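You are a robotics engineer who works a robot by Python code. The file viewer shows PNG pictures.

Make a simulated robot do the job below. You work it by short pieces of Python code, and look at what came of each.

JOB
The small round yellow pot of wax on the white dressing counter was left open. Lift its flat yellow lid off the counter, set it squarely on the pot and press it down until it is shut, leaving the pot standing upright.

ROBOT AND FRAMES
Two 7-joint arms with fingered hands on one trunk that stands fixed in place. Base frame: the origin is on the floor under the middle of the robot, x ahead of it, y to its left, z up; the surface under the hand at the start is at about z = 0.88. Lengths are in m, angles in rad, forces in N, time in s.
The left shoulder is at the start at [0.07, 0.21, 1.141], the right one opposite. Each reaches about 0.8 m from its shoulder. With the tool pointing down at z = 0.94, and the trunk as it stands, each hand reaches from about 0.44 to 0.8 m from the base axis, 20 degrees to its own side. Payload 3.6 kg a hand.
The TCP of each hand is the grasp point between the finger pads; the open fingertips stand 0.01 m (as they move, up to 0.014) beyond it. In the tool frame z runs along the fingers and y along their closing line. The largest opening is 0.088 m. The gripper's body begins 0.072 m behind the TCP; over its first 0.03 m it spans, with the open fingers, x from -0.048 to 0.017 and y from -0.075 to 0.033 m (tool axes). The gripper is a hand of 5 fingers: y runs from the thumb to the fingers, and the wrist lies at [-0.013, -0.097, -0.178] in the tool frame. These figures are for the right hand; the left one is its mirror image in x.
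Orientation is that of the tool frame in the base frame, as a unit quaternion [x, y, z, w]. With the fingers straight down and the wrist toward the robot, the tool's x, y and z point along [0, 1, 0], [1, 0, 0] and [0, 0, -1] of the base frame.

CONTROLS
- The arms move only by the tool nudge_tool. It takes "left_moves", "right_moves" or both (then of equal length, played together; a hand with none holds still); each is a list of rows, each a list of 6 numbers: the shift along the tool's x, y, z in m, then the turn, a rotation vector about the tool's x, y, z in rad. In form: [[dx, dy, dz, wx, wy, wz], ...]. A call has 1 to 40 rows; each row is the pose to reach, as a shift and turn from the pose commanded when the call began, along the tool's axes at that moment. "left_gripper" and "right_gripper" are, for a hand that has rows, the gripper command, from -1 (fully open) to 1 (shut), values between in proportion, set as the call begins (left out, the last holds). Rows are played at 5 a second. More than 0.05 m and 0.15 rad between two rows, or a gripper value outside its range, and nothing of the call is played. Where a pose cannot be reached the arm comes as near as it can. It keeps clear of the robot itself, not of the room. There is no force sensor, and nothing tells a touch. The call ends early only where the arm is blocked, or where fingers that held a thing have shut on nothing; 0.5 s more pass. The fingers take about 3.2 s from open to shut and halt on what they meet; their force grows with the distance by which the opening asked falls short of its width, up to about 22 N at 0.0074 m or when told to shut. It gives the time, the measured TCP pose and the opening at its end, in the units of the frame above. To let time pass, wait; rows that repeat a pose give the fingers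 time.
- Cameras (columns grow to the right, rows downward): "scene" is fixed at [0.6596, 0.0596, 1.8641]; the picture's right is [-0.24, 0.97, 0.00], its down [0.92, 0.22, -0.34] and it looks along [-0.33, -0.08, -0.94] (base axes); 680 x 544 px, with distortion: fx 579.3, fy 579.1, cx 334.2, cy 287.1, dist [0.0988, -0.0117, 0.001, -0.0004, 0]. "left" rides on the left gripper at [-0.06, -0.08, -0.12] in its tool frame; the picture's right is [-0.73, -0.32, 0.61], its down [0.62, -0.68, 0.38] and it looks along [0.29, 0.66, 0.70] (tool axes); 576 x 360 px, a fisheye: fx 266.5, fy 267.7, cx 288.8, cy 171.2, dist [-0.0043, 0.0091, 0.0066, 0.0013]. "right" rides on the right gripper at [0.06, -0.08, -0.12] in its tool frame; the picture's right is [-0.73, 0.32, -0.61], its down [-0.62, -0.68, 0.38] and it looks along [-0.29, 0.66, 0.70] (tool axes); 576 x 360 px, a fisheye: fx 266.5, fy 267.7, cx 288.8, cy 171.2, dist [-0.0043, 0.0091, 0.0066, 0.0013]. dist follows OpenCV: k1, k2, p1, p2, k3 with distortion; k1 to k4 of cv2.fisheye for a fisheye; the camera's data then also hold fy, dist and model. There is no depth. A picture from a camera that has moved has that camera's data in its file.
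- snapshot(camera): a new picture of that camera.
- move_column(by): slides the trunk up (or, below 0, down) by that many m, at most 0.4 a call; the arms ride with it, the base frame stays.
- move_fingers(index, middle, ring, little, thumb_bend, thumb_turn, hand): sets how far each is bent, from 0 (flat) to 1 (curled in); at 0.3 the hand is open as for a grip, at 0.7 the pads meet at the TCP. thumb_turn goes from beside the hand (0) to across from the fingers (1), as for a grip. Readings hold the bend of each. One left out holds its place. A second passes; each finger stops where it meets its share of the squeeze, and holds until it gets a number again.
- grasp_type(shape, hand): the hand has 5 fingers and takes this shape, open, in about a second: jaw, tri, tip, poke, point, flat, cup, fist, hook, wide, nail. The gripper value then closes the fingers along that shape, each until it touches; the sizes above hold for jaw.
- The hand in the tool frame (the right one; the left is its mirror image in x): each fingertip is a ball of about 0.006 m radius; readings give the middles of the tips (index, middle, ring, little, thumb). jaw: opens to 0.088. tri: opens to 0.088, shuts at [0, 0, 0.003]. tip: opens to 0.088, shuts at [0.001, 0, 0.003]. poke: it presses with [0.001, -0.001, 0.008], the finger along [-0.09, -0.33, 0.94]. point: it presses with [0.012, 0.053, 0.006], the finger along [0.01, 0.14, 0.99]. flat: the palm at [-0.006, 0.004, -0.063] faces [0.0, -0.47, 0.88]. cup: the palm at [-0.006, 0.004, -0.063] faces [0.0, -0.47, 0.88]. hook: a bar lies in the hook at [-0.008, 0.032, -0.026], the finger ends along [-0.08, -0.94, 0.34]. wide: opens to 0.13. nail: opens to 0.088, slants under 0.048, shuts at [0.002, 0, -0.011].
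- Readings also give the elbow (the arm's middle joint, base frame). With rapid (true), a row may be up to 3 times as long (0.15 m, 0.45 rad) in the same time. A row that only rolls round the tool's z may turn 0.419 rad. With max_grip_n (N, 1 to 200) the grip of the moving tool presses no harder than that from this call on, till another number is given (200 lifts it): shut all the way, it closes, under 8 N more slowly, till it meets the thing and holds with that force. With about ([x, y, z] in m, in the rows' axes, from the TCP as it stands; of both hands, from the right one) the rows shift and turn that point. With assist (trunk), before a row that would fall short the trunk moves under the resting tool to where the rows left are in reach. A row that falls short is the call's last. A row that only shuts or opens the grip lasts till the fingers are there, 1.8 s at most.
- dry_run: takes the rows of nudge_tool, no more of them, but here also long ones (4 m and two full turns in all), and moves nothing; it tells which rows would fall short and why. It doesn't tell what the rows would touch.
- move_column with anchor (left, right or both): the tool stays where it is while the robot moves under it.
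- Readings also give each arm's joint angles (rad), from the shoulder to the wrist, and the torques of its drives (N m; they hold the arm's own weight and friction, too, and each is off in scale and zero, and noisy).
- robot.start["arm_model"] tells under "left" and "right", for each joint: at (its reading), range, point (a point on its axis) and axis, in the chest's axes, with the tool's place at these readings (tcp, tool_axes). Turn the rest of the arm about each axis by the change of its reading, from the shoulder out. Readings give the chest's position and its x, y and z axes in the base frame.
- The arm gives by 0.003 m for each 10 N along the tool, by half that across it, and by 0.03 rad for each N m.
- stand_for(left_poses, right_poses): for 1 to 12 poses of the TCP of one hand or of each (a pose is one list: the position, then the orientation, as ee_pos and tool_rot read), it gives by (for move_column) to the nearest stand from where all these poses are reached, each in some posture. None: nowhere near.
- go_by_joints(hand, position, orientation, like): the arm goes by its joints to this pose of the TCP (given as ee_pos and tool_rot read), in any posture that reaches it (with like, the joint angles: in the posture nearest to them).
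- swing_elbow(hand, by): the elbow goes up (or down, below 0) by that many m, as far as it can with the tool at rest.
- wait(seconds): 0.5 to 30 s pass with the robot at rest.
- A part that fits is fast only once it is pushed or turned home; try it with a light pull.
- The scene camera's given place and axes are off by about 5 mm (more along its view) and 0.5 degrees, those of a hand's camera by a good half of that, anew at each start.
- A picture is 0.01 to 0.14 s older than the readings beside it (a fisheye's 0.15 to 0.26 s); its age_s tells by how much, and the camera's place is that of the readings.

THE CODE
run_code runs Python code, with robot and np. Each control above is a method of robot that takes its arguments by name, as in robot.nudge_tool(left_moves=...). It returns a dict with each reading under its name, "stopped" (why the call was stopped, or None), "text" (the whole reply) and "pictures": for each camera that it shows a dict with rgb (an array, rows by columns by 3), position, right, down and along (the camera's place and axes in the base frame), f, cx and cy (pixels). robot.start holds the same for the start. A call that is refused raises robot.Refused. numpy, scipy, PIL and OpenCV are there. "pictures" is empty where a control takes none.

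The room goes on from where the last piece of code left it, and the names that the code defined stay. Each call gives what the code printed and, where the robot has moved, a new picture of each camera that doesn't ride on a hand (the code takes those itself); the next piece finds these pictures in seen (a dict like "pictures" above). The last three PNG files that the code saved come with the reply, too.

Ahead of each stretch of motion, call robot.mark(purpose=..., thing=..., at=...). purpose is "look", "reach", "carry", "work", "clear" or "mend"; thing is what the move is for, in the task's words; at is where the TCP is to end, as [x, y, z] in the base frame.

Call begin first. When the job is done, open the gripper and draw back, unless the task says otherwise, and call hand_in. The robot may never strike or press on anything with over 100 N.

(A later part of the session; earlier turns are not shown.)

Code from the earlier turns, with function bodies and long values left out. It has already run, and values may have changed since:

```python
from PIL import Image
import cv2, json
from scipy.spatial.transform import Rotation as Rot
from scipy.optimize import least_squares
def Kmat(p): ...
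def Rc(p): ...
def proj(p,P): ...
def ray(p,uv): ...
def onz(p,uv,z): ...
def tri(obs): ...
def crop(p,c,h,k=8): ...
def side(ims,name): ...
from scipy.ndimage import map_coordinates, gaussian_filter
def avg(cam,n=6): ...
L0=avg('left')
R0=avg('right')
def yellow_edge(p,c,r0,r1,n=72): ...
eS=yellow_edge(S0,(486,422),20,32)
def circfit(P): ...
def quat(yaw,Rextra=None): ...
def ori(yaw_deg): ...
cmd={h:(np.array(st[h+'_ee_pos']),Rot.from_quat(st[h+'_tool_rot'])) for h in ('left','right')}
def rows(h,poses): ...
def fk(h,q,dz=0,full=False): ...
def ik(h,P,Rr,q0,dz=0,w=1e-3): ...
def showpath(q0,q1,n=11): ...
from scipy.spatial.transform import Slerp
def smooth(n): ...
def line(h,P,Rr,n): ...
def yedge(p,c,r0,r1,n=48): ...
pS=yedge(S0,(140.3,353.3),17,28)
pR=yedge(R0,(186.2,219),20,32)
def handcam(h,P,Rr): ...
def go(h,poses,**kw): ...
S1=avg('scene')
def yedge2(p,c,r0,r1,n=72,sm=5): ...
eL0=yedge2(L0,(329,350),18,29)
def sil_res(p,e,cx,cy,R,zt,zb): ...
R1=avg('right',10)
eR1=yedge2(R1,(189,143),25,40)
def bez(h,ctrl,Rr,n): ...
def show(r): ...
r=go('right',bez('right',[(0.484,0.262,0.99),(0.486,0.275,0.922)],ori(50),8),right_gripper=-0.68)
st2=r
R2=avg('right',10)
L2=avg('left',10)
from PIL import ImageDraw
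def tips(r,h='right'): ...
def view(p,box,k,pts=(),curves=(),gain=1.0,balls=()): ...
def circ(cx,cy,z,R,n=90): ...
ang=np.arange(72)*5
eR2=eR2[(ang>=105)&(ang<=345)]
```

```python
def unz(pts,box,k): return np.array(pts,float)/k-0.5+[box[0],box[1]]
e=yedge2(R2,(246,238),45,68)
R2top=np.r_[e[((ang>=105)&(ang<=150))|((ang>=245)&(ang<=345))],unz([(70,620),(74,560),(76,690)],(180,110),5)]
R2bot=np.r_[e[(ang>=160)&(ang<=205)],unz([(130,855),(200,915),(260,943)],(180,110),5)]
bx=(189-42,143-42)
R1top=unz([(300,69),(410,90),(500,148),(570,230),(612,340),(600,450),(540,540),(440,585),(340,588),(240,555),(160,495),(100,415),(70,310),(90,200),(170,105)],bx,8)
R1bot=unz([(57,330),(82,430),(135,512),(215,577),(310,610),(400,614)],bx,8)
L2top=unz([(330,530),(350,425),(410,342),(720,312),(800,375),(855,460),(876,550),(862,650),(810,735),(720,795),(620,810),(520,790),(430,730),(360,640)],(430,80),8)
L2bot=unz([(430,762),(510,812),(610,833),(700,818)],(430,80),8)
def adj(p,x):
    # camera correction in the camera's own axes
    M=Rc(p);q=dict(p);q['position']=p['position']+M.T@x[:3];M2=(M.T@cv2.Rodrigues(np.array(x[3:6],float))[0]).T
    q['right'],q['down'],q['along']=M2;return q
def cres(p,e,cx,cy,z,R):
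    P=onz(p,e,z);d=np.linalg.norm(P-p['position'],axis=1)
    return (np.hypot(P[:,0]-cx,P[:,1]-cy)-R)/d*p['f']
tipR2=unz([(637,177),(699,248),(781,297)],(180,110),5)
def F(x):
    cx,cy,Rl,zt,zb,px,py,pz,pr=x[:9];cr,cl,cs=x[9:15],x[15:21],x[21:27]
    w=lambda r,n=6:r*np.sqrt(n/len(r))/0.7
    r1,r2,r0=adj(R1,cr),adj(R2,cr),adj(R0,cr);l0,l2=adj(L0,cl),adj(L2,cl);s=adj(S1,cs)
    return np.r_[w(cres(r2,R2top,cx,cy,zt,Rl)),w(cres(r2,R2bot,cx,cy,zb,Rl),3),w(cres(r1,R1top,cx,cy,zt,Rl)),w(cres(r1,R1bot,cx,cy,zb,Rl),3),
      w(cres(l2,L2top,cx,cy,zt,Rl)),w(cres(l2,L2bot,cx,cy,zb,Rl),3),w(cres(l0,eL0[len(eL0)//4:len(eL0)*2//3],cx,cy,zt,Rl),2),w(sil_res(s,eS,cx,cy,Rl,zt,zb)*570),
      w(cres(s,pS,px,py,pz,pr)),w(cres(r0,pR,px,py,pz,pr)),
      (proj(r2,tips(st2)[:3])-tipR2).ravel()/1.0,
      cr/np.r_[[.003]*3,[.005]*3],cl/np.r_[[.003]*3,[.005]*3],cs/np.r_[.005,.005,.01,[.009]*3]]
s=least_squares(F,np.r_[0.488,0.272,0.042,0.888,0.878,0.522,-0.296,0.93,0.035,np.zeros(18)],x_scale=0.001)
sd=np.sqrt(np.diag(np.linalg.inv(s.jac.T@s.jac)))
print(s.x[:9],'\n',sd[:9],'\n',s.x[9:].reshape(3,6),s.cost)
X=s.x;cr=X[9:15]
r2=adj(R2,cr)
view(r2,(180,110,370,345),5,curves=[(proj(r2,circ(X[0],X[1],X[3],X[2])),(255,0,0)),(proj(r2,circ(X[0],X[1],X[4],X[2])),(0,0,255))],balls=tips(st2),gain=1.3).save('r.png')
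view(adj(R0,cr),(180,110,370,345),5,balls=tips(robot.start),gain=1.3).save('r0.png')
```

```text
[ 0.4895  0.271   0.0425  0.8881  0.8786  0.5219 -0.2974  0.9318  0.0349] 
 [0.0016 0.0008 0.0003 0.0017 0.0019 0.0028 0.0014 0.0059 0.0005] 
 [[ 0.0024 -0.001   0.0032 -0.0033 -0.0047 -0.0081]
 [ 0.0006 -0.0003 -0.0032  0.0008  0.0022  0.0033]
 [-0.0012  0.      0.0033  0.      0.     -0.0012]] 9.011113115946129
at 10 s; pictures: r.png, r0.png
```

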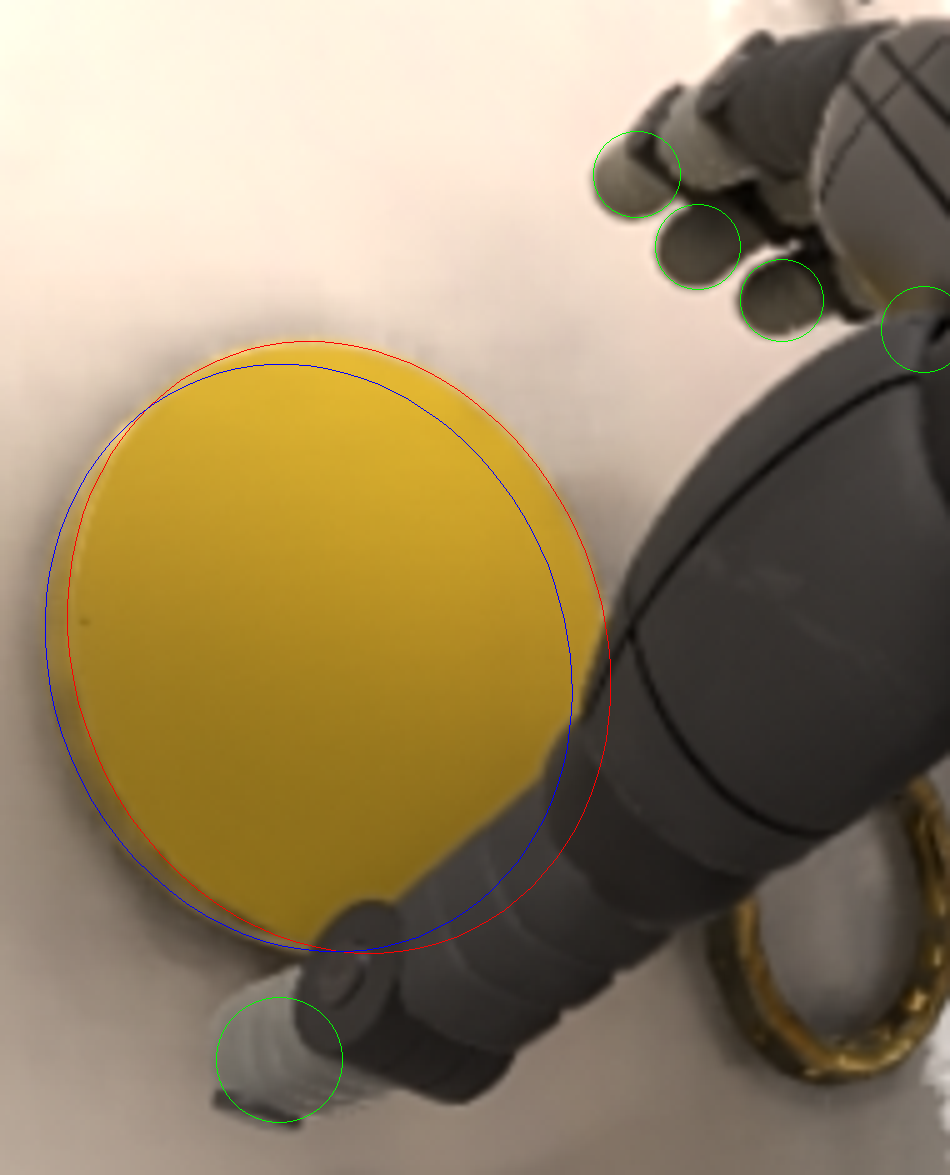

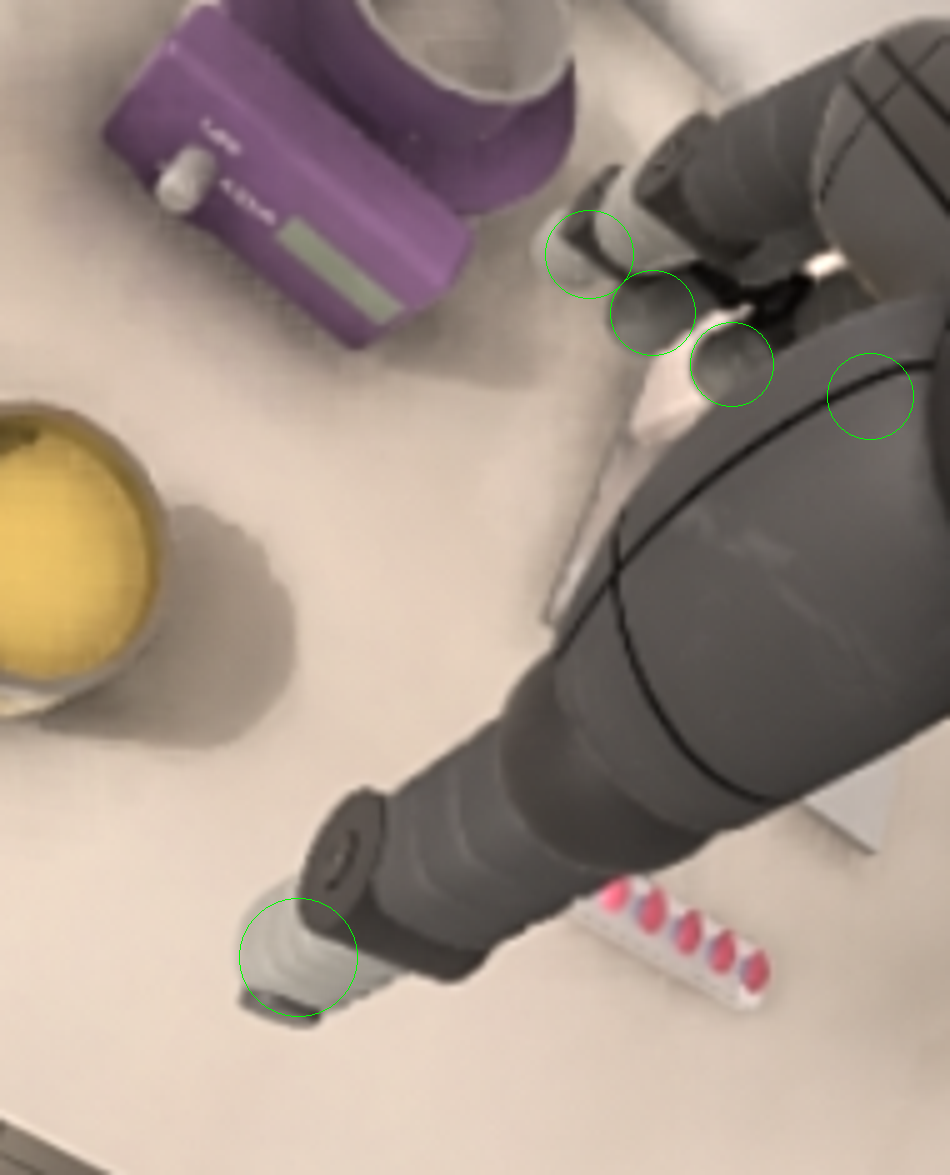

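```python
TILT=Rot.from_rotvec([np.radians(-0.5),np.radians(2.0),0])
def orit(y): return ori(y)*TILT
print(orit(50).apply(np.array(robot.start['right_fingertips']))[:,2])
r=go('right',line('right',(0.4872,0.274,0.887),orit(50),5),right_gripper=-0.55);show(r)
st3=r;print(tips(r))
R3=avg('right',10);L3=avg('left',10)
r3=adj(R3,cr)
view(r3,(180,110,370,345),5,curves=[(proj(r3,circ(X[0],X[1],X[3],X[2])),(255,0,0)),(proj(r3,circ(X[0],X[1],X[4],X[2])),(0,0,255))],balls=tips(st3),gain=1.2).save('r.png')
view(adj(L3,X[15:21]),(430,80,576,195),8,balls=tips(st3),gain=1.5).save('l.png')
```

```text
[-0.0012 -0.0027 -0.0004  0.0145 -0.0017]
time_s 11.6
right_ee_pos [0.4872, 0.2743, 0.8859]
right_tool_rot [0.344, 0.939, 0.009, -0.015]
right_grip_width 0.1008
right_bend [0.27, 0.26, 0.25, 0.21, 0.09, 0.97]
right_fingertips [[0.0053, 0.0551, -0.0023], [-0.0087, 0.0573, -0.0003], [-0.0234, 0.0568, -0.0053], [-0.0357, 0.0539, -0.0206], [0.0005, -0.0562, -0.0008]]
right_joint angles [1.381, -0.293, -1.593, 1.07, 1.056, -0.935, 0.634]
right_joint torques [12.57, -2.16, 5.11, 1.59, -0.43, 0.43, 0.04]
chest position [0.0025, 0.004, 1.1411]
[[0.5188 0.3197 0.8887]
 [0.5309 0.3124 0.8863]
 [0.5419 0.3024 0.8908]
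 [0.5497 0.2918 0.9056]
 [0.4505 0.2317 0.8863]]
at 12 s; pictures: scene, r.png, l.png
```

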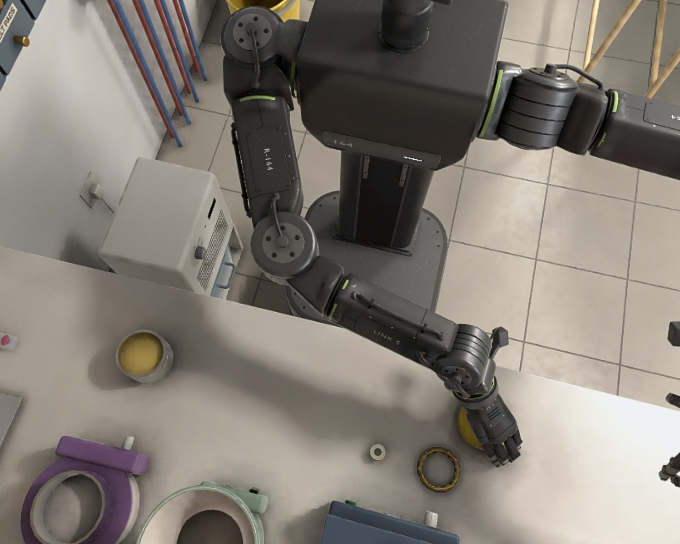

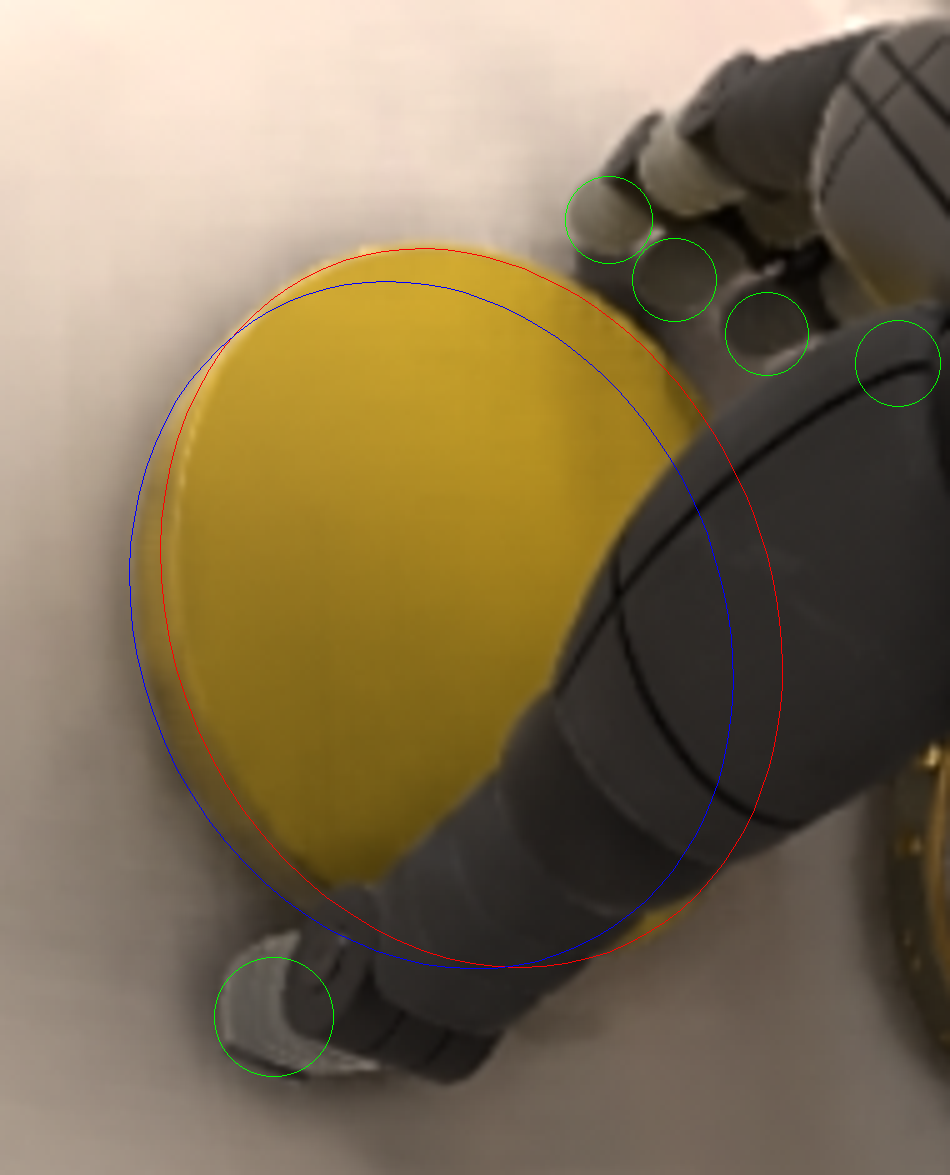

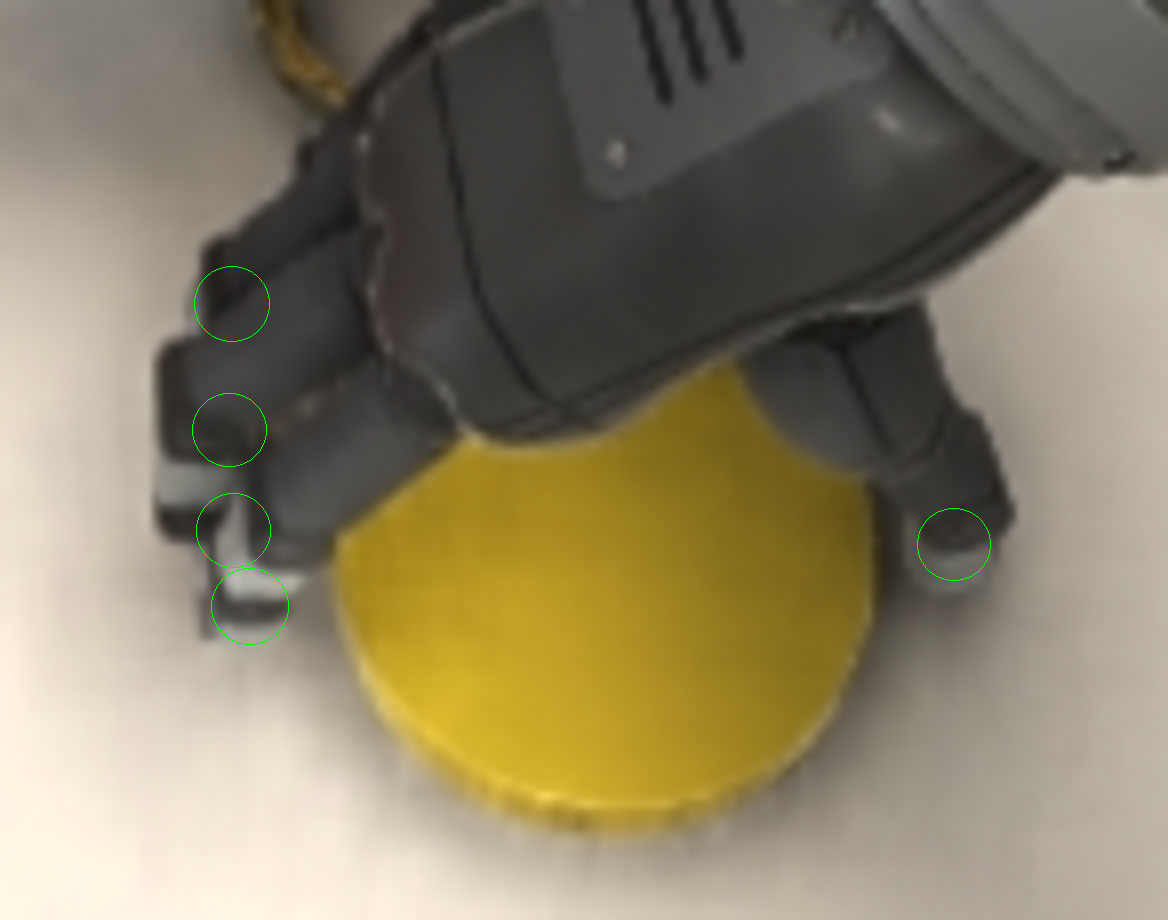

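```python
r=go('right',[cmd['right']],right_gripper=1,max_grip_n=14);show(r)
st4=r;print(tips(r))
R4=avg('right',10);L4=avg('left',10)
r4=adj(R4,cr)
view(r4,(180,110,370,345),5,curves=[(proj(r4,circ(X[0],X[1],X[3],X[2])),(255,0,0)),(proj(r4,circ(X[0],X[1],X[4],X[2])),(0,0,255))],balls=tips(st4),gain=1.2).save('r.png')
view(adj(L4,X[15:21]),(430,80,576,195),8,balls=tips(st4),gain=1.5).save('l.png')
```

```text
time_s 13.7
right_ee_pos [0.4882, 0.2755, 0.8881]
right_tool_rot [0.342, 0.939, 0.011, -0.014]
right_grip_width 0.0795
right_bend [0.34, 0.32, 0.34, 0.4, 0.33, 0.98]
right_fingertips [[0.0053, 0.0467, 0.003], [-0.0104, 0.0478, 0.0026], [-0.0227, 0.0456, 0.0009], [-0.036, 0.0404, -0.0113], [-0.0003, -0.0448, 0.003]]
right_joint angles [1.384, -0.295, -1.59, 1.068, 1.058, -0.935, 0.63]
right_joint torques [9.36, -1.08, 2.51, 1.08, -0.08, -0.36, -0.04]
chest position [0.0018, 0.0041, 1.1411]
[[0.5141 0.3147 0.8858]
 [0.5269 0.3055 0.8857]
 [0.5349 0.2959 0.8869]
 [0.542  0.283  0.8986]
 [0.4596 0.2411 0.8846]]
at 14 s; pictures: scene, r.png, l.png
```

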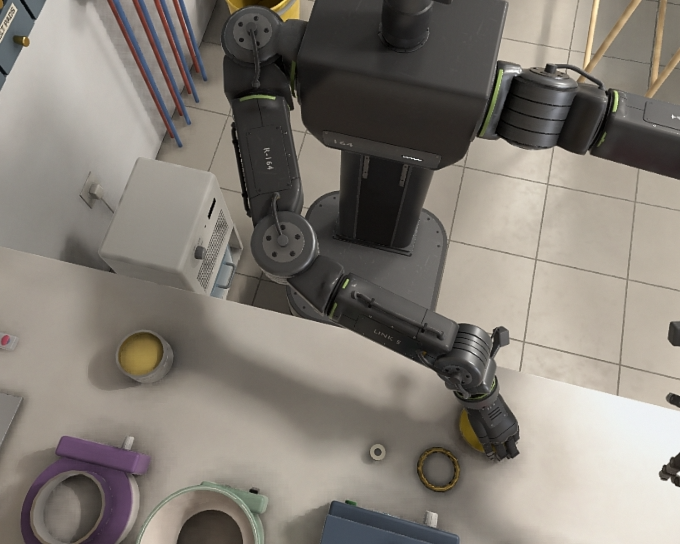

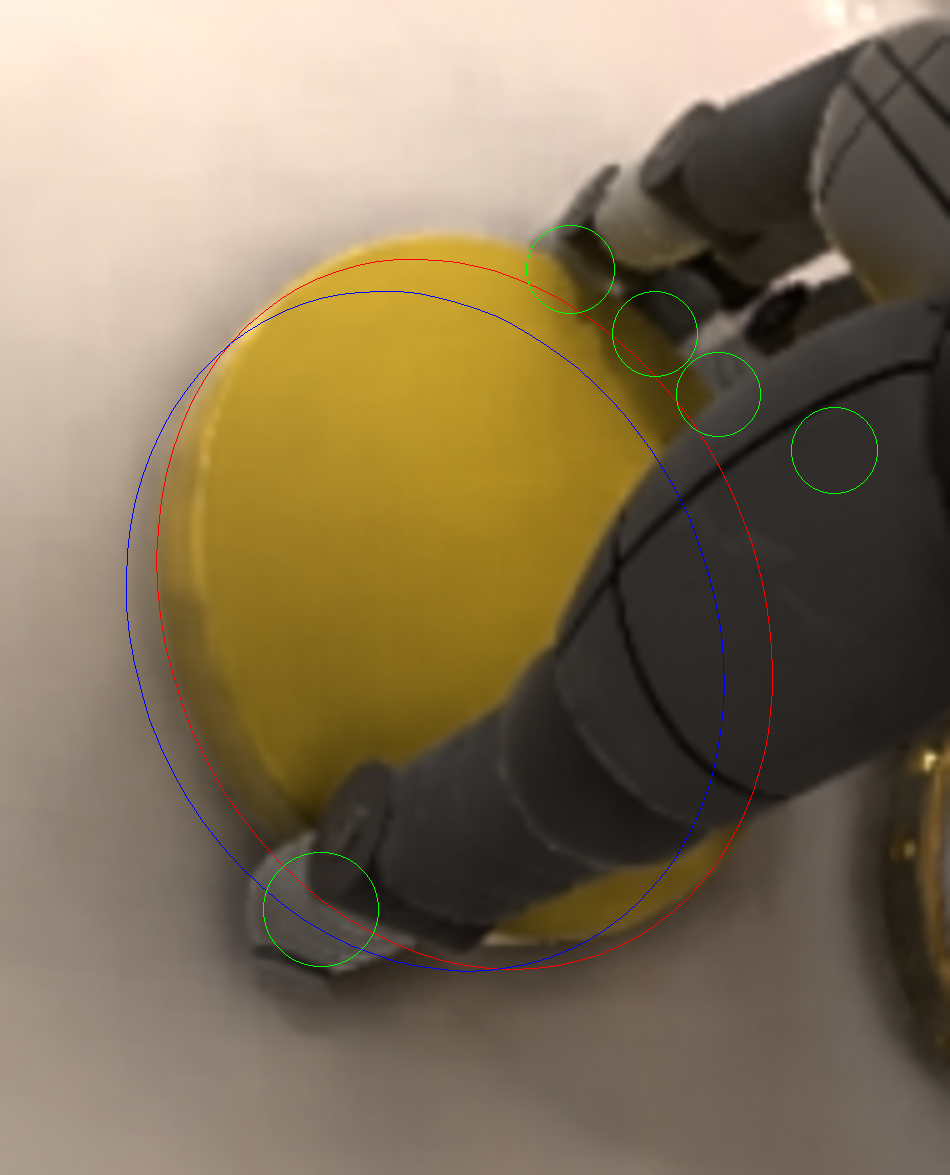

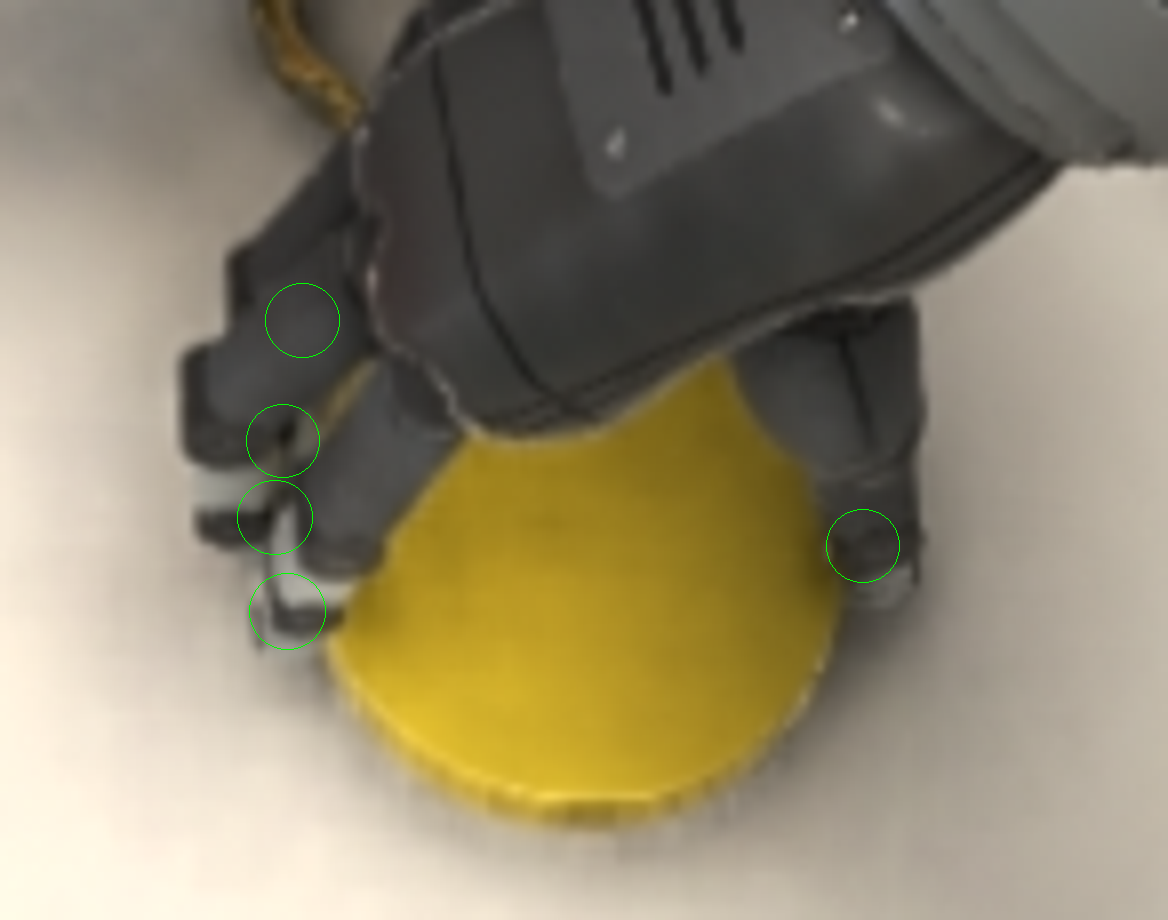

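```python
robot.mark(purpose="carry",thing="flat yellow lid",at=[0.521,-0.294,0.935])
r=go('right',line('right',(0.4872,0.270,0.93),orit(50),6));show(r)
st5=r
R5=avg('right',10);L5=avg('left',10)
side([view(R4,(180,110,370,345),4,gain=1.2),view(R5,(180,110,370,345),4,gain=1.2)],'r.png')
view(adj(L5,X[15:21]),(430,70,576,195),8,gain=1.5).save('l.png')
```

```text
time_s 15.3
right_ee_pos [0.487, 0.2697, 0.9285]
right_tool_rot [0.344, 0.939, 0.009, -0.015]
right_grip_width 0.0785
right_bend [0.34, 0.32, 0.34, 0.4, 0.34, 0.98]
right_fingertips [[0.0053, 0.0467, 0.003], [-0.0087, 0.0481, 0.0025], [-0.0227, 0.0454, 0.0007], [-0.036, 0.0404, -0.0113], [-0.0003, -0.0448, 0.003]]
right_joint angles [1.447, -0.267, -1.531, 1.133, 1.093, -1.012, 0.632]
right_joint torques [13.54, -2.28, 5.31, 1.08, -0.34, 0.34, 0.04]
chest position [0.0024, 0.004, 1.1411]
at 15 s; pictures: scene, r.png, l.png
```

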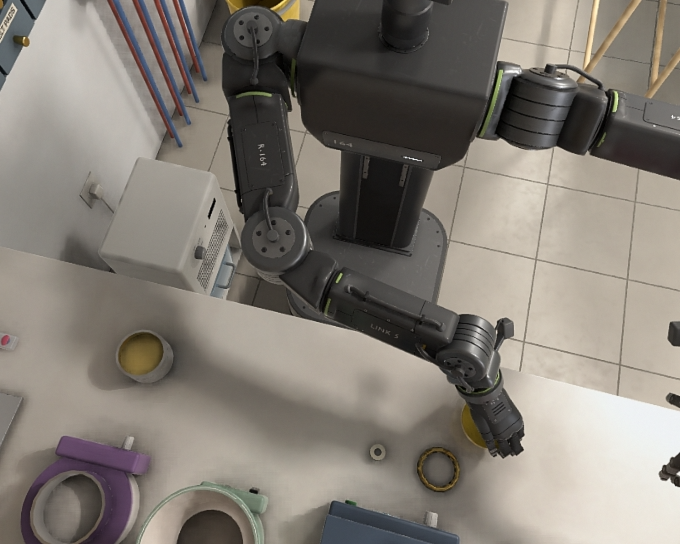

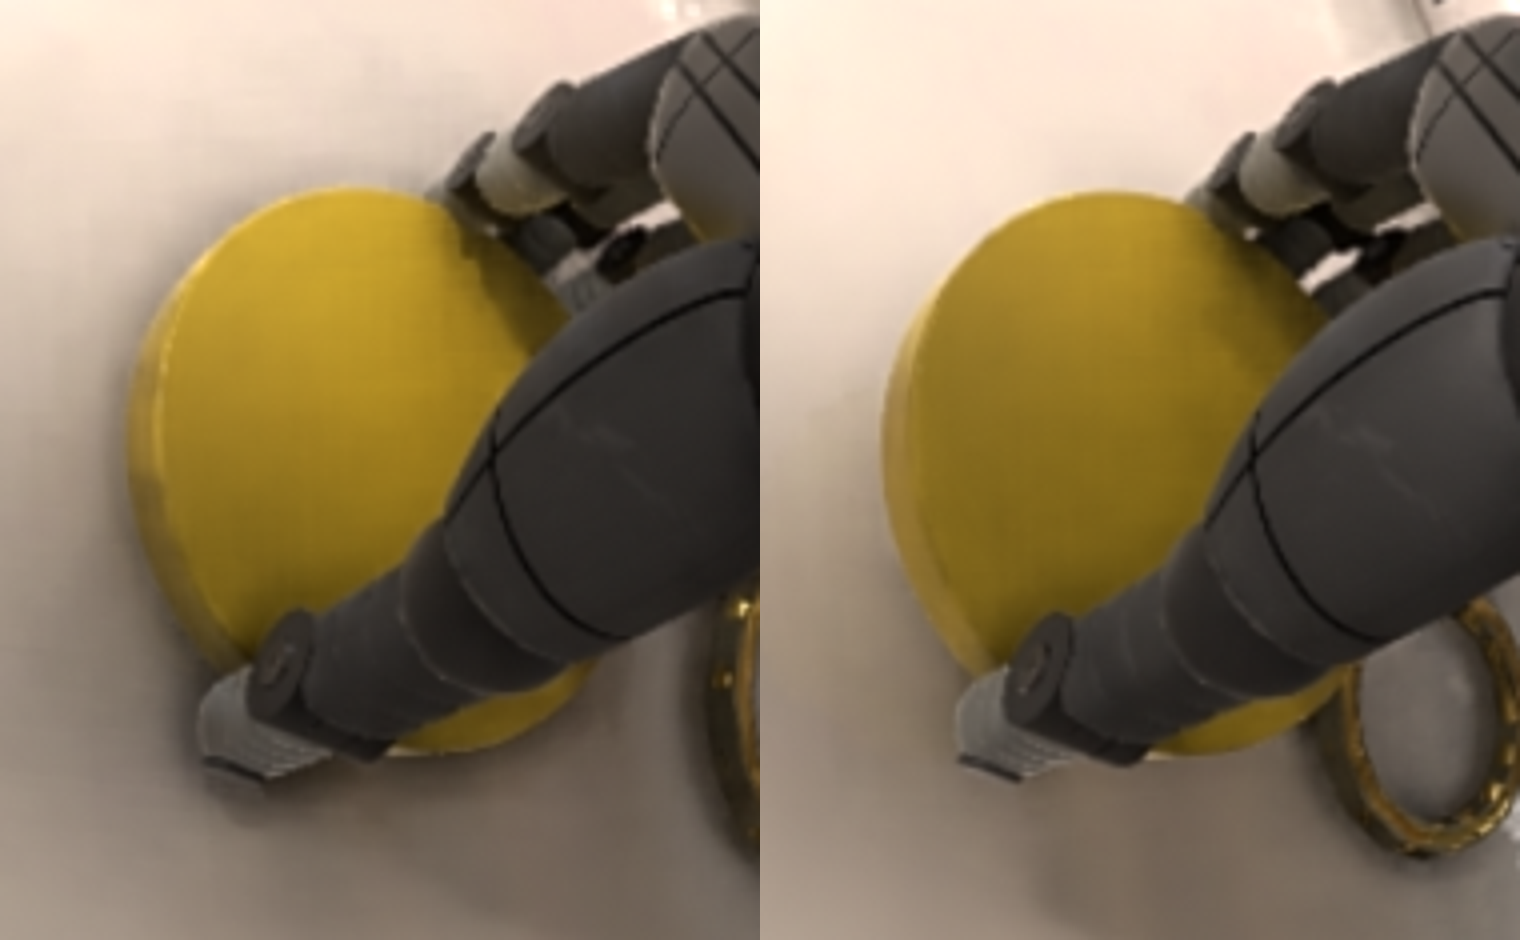

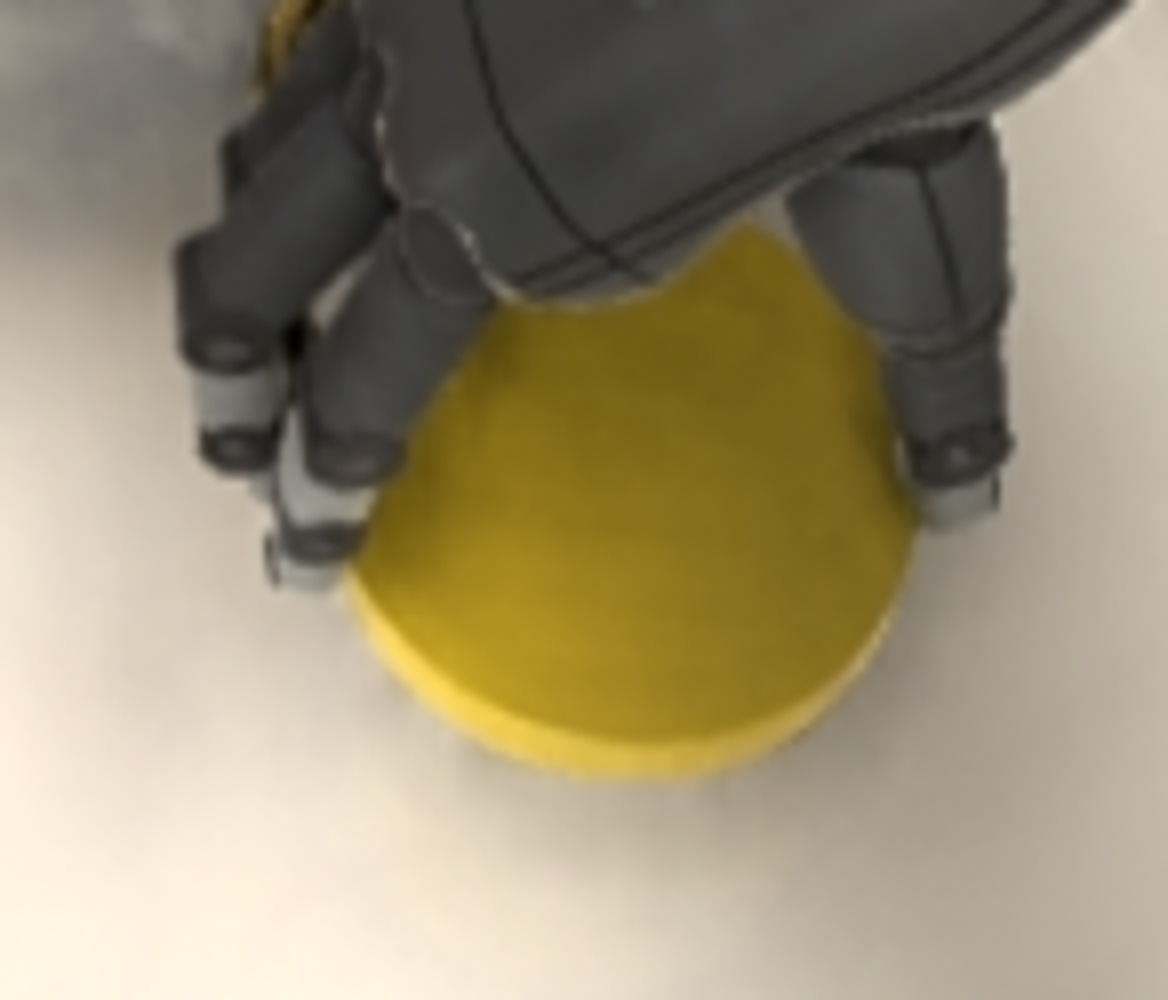

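```python
def chroma(p):
    im=p['rgbf'];return ((im[...,0]+im[...,1])/2-im[...,2])
def lid_outline(p,c,tilt,Rl=0.0425,h=0.0100,n=120):
    # c: centre of the top face. returns silhouette points (3D) and which edge
    Rm=cv2.Rodrigues(np.array([tilt[0],tilt[1],0.]))[0];a=np.linspace(0,2*np.pi,n,endpoint=False)
    N=np.c_[np.cos(a),np.sin(a),0*a]@Rm.T;top=c+Rl*N;bot=top-h*Rm[:,2]
    front=((p['position']-top)*N).sum(1)>0
    return top,bot,front,N
def snap(p,P,N,img,w=4,sign=-1,sm=6):
    uv=proj(p,P);d=np.roll(uv,-1,0)-np.roll(uv,1,0);n=np.c_[d[:,1],-d[:,0]];n/=np.linalg.norm(n,axis=1)[:,None]
    n*=np.sign(((uv-uv.mean(0))*n).sum(1))[:,None]
    t=np.arange(-w-2,w+2,0.1);out=[];g=[]
    for a,b in zip(uv,n):
        s=gaussian_filter(map_coordinates(img,[a[1]+t*b[1],a[0]+t*b[0]],order=1),sm);gr=sign*np.gradient(s)*10
        gr[:20]=-99;gr[-20:]=-99;i=np.argmax(gr);out.append(a+t[i]*b);g.append(gr[i])
    return np.array(out),np.array(g)
def pres(p,e,c,tilt,dz,Rl):
    n=cv2.Rodrigues(np.array([tilt[0],tilt[1],0.]))[0][:,2];o=c+dz*n;d=ray(p,e);t=((o-p['position'])@n)/(d@n)
    P=p['position']+d*t[:,None];return (np.linalg.norm(P-o,axis=1)-Rl)/t*p['f']
def fitlid(ps,c0,thr=9,Rl=0.0425,h=0.010,tp=0.1):
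    x=np.r_[c0,0,0]
    for it in range(4):
        obs=[]
        for p in ps:
            top,bot,fr,N=lid_outline(p,x[:3],x[3:5],Rl,h);im=chroma(p);w=5 if it==0 else 2.5
            et,gt=snap(p,top,N,im,w);eb,gb=snap(p,bot,N,im,w)
            obs.append((p,et[(~fr)&(gt>thr)],eb[fr&(gb>thr)]))
        f=lambda x:np.concatenate([pres(p,e,x[:3],x[3:5],dz,Rl) for p,et,eb in obs for e,dz in((et,0),(eb,-h)) if len(e)]+[x[3:5]/tp])
        s=least_squares(f,x,loss='cauchy',f_scale=0.5,x_scale=[.001,.001,.001,.01,.01]);x=s.x
    return x,obs,np.median(abs(s.fun))
cl=X[15:21];cs=X[21:27]
def intool(r,P): return Rot.from_quat(r['right_tool_rot']).inv().apply(np.array(P)-r['right_ee_pos'])
for nm,(Rp,Lp,stt) in (('table',(R4,L4,st4)),('lifted',(R5,L5,st5))):
    c0=np.array(stt['right_ee_pos'])+[0.0035,-0.0015,0.0]
    for ps in ([adj(Rp,cr)],[adj(Lp,cl)],[adj(Rp,cr),adj(Lp,cl)]):
        x,obs,m=fitlid(ps,c0);print(nm,len(ps),x[:3],np.degrees(x[3:]),'tool',intool(stt,x[:3]),round(m,2))
ims=[]
for (p,et,eb),box,k in zip(obs,((190,130,360,320),(440,80,576,180)),(4,7)):
    top,bot,fr,N=lid_outline(p,x[:3],x[3:5]);ims.append(view(p,box,k,pts=[et,eb],curves=[(proj(p,top),(0,255,0)),(proj(p,bot),(0,0,255))],gain=1.3))
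side(ims,'r.png')
```

```text
table 1 [0.493  0.2735 0.8903] [-0.1154  0.0089] tool [-0.0048  0.0016 -0.0024] 0.1
table 1 [0.4974 0.2665 0.8638] [4.1981 7.1058] tool [-0.0136 -0.0012  0.0239] 0.21
table 2 [0.4929 0.2735 0.8903] [-0.0933 -0.0307] tool [-0.0048  0.0015 -0.0024] 0.19
lifted 1 [0.4919 0.2679 0.9291] [ 0.0503 -0.5638] tool [-0.0049  0.0018 -0.0008] 0.1
lifted 1 [0.4922 0.2667 0.9241] [ 1.2952 -0.9958] tool [-0.006   0.0011  0.0042] 0.15
lifted 2 [0.492  0.2681 0.9288] [-0.323  -1.4478] tool [-0.0048  0.002  -0.0005] 0.31
at 15 s; pictures: r.png
```

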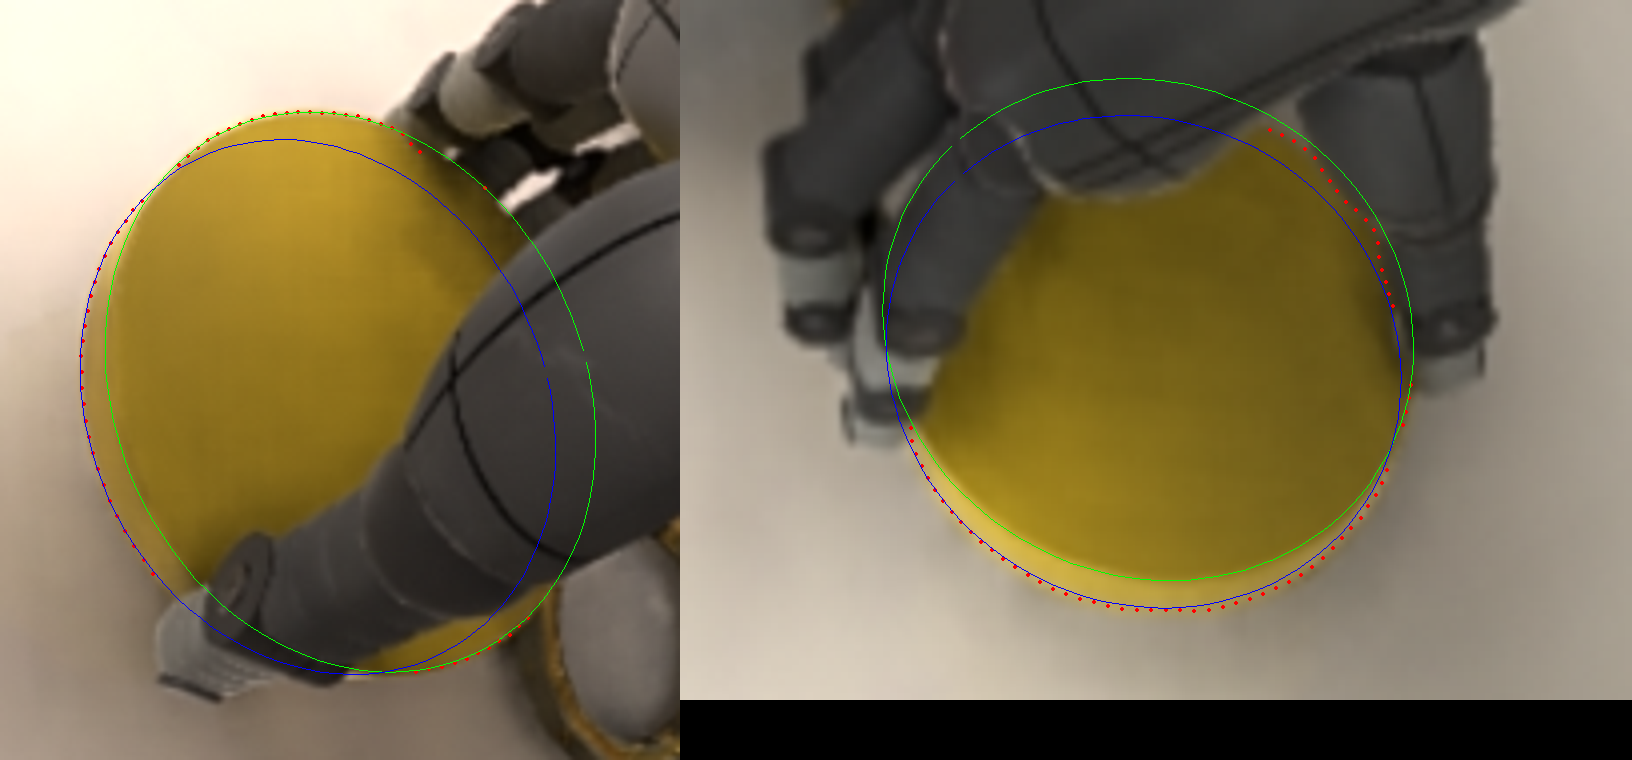

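```python
lid_t=np.array([-0.0049,0.0018,-0.0008])
pot=np.array([X[5],X[6],X[7]])
tgt=pot+[0,0,0.01+0.05]-orit(0).apply(lid_t);print(tgt)
ps=bez('right',[(0.50,0.18,1.0),(0.52,-0.2,1.0),tgt],orit(0),22)
d=robot.dry_run(right_moves=rows('right',ps))['text'];print(d, max(np.linalg.norm(np.diff([p for p,_ in ps],axis=0),axis=1)))
if d.startswith('every'):
    r=go('right',ps);show(r);st6=r
    R6=avg('right',10);S6=avg('scene')
    r6=adj(R6,cr);s6=adj(S6,cs)
    view(r6,(140,110,370,345),5,curves=[(proj(r6,circ(*pot,X[8])),(255,0,0))],gain=1.2).save('r.png')
    view(s6,(70,290,210,410),7,curves=[(proj(s6,circ(*pot,X[8])),(255,0,0))],gain=1.2).save('s.png')
```

```text
[ 0.5201 -0.2925  0.9911]
every row is in reach
right fingertips at the last pose, as now bent (base frame): [[0.566, -0.287, 0.989], [0.568, -0.301, 0.988], [0.565, -0.316, 0.991], [0.56, -0.329, 1.002], [0.475, -0.292, 0.988]] 0.04808497445917076
STOPPED stopped in row 16 (right hand): the held thing left the tool; the commanded pose is now the measured one
time_s 18.8
right_ee_pos [0.5178, -0.1978, 0.9974]
right_tool_rot [0.636, 0.771, 0.016, -0.012]
right_grip_width 0.0584
right_bend [0.42, 0.44, 0.41, 0.45, 0.43, 0.99]
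right_fingertips [[0.0048, 0.0365, 0.0027], [-0.0089, 0.0339, 0.0039], [-0.0234, 0.0379, -0.0003], [-0.0362, 0.0358, -0.0109], [-0.0002, -0.0353, 0.0032]]
right_joint angles [1.627, 1.072, -1.515, 2.073, 1.173, -1.183, 0.901]
right_joint torques [9.95, -1.65, 5.51, -0.12, -0.55, 0.24, 0.01]
chest position [0.002, 0.0007, 1.1376]
at 20 s; pictures: scene, r.png, s.png
```

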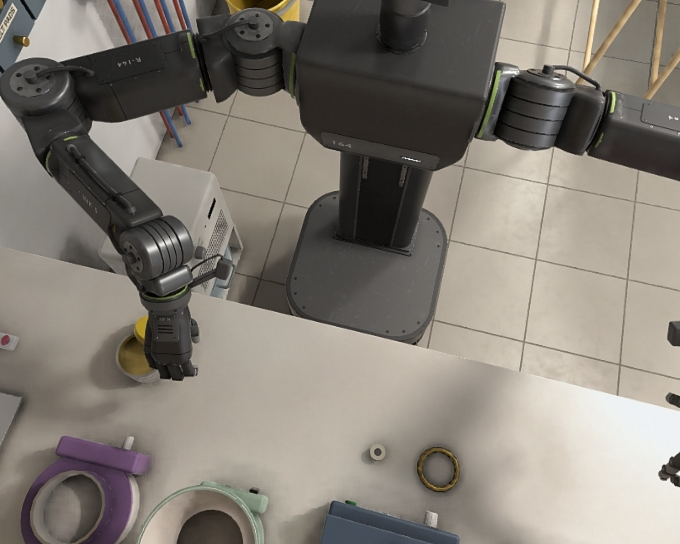

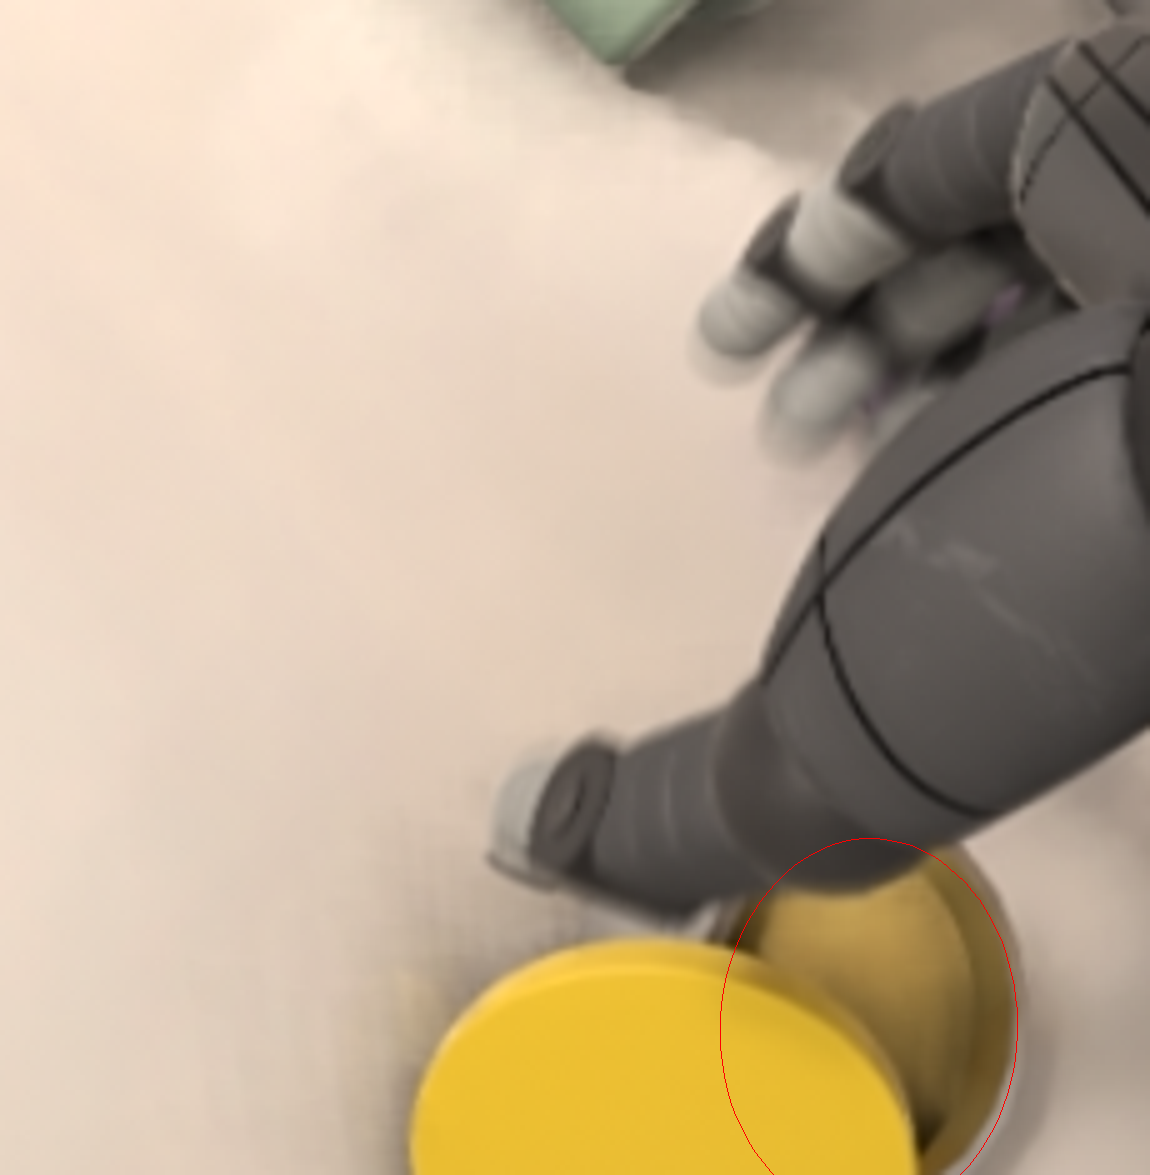

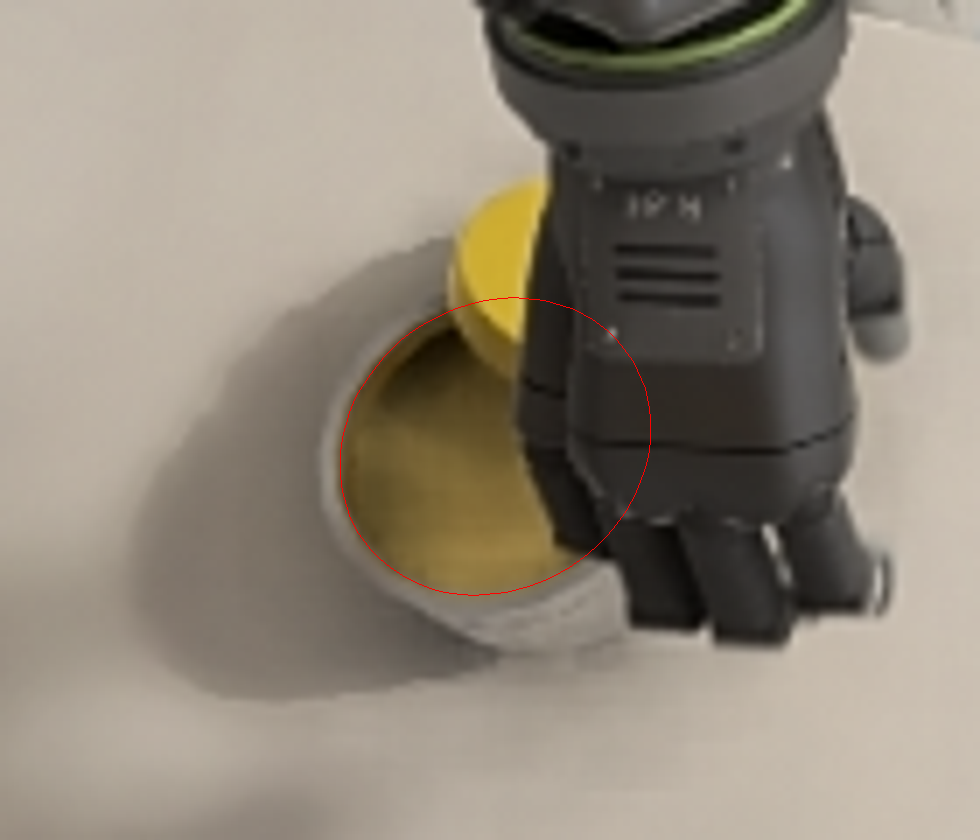

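```python
sn=robot.snapshot(camera='right');print(sn['text'])
R7=avg('right',10);S7=avg('scene');L7=avg('left')
Image.fromarray(R7['rgb']).resize((1152,720),Image.LANCZOS).save('r.png')
view(R7,(190,250,370,360),8,gain=1.1).save('r2.png')
view(S7,(100,295,210,395),9,gain=1.1).save('s.png')
```

```text
taken
at 21 s; pictures: r.png, r2.png, s.png
```

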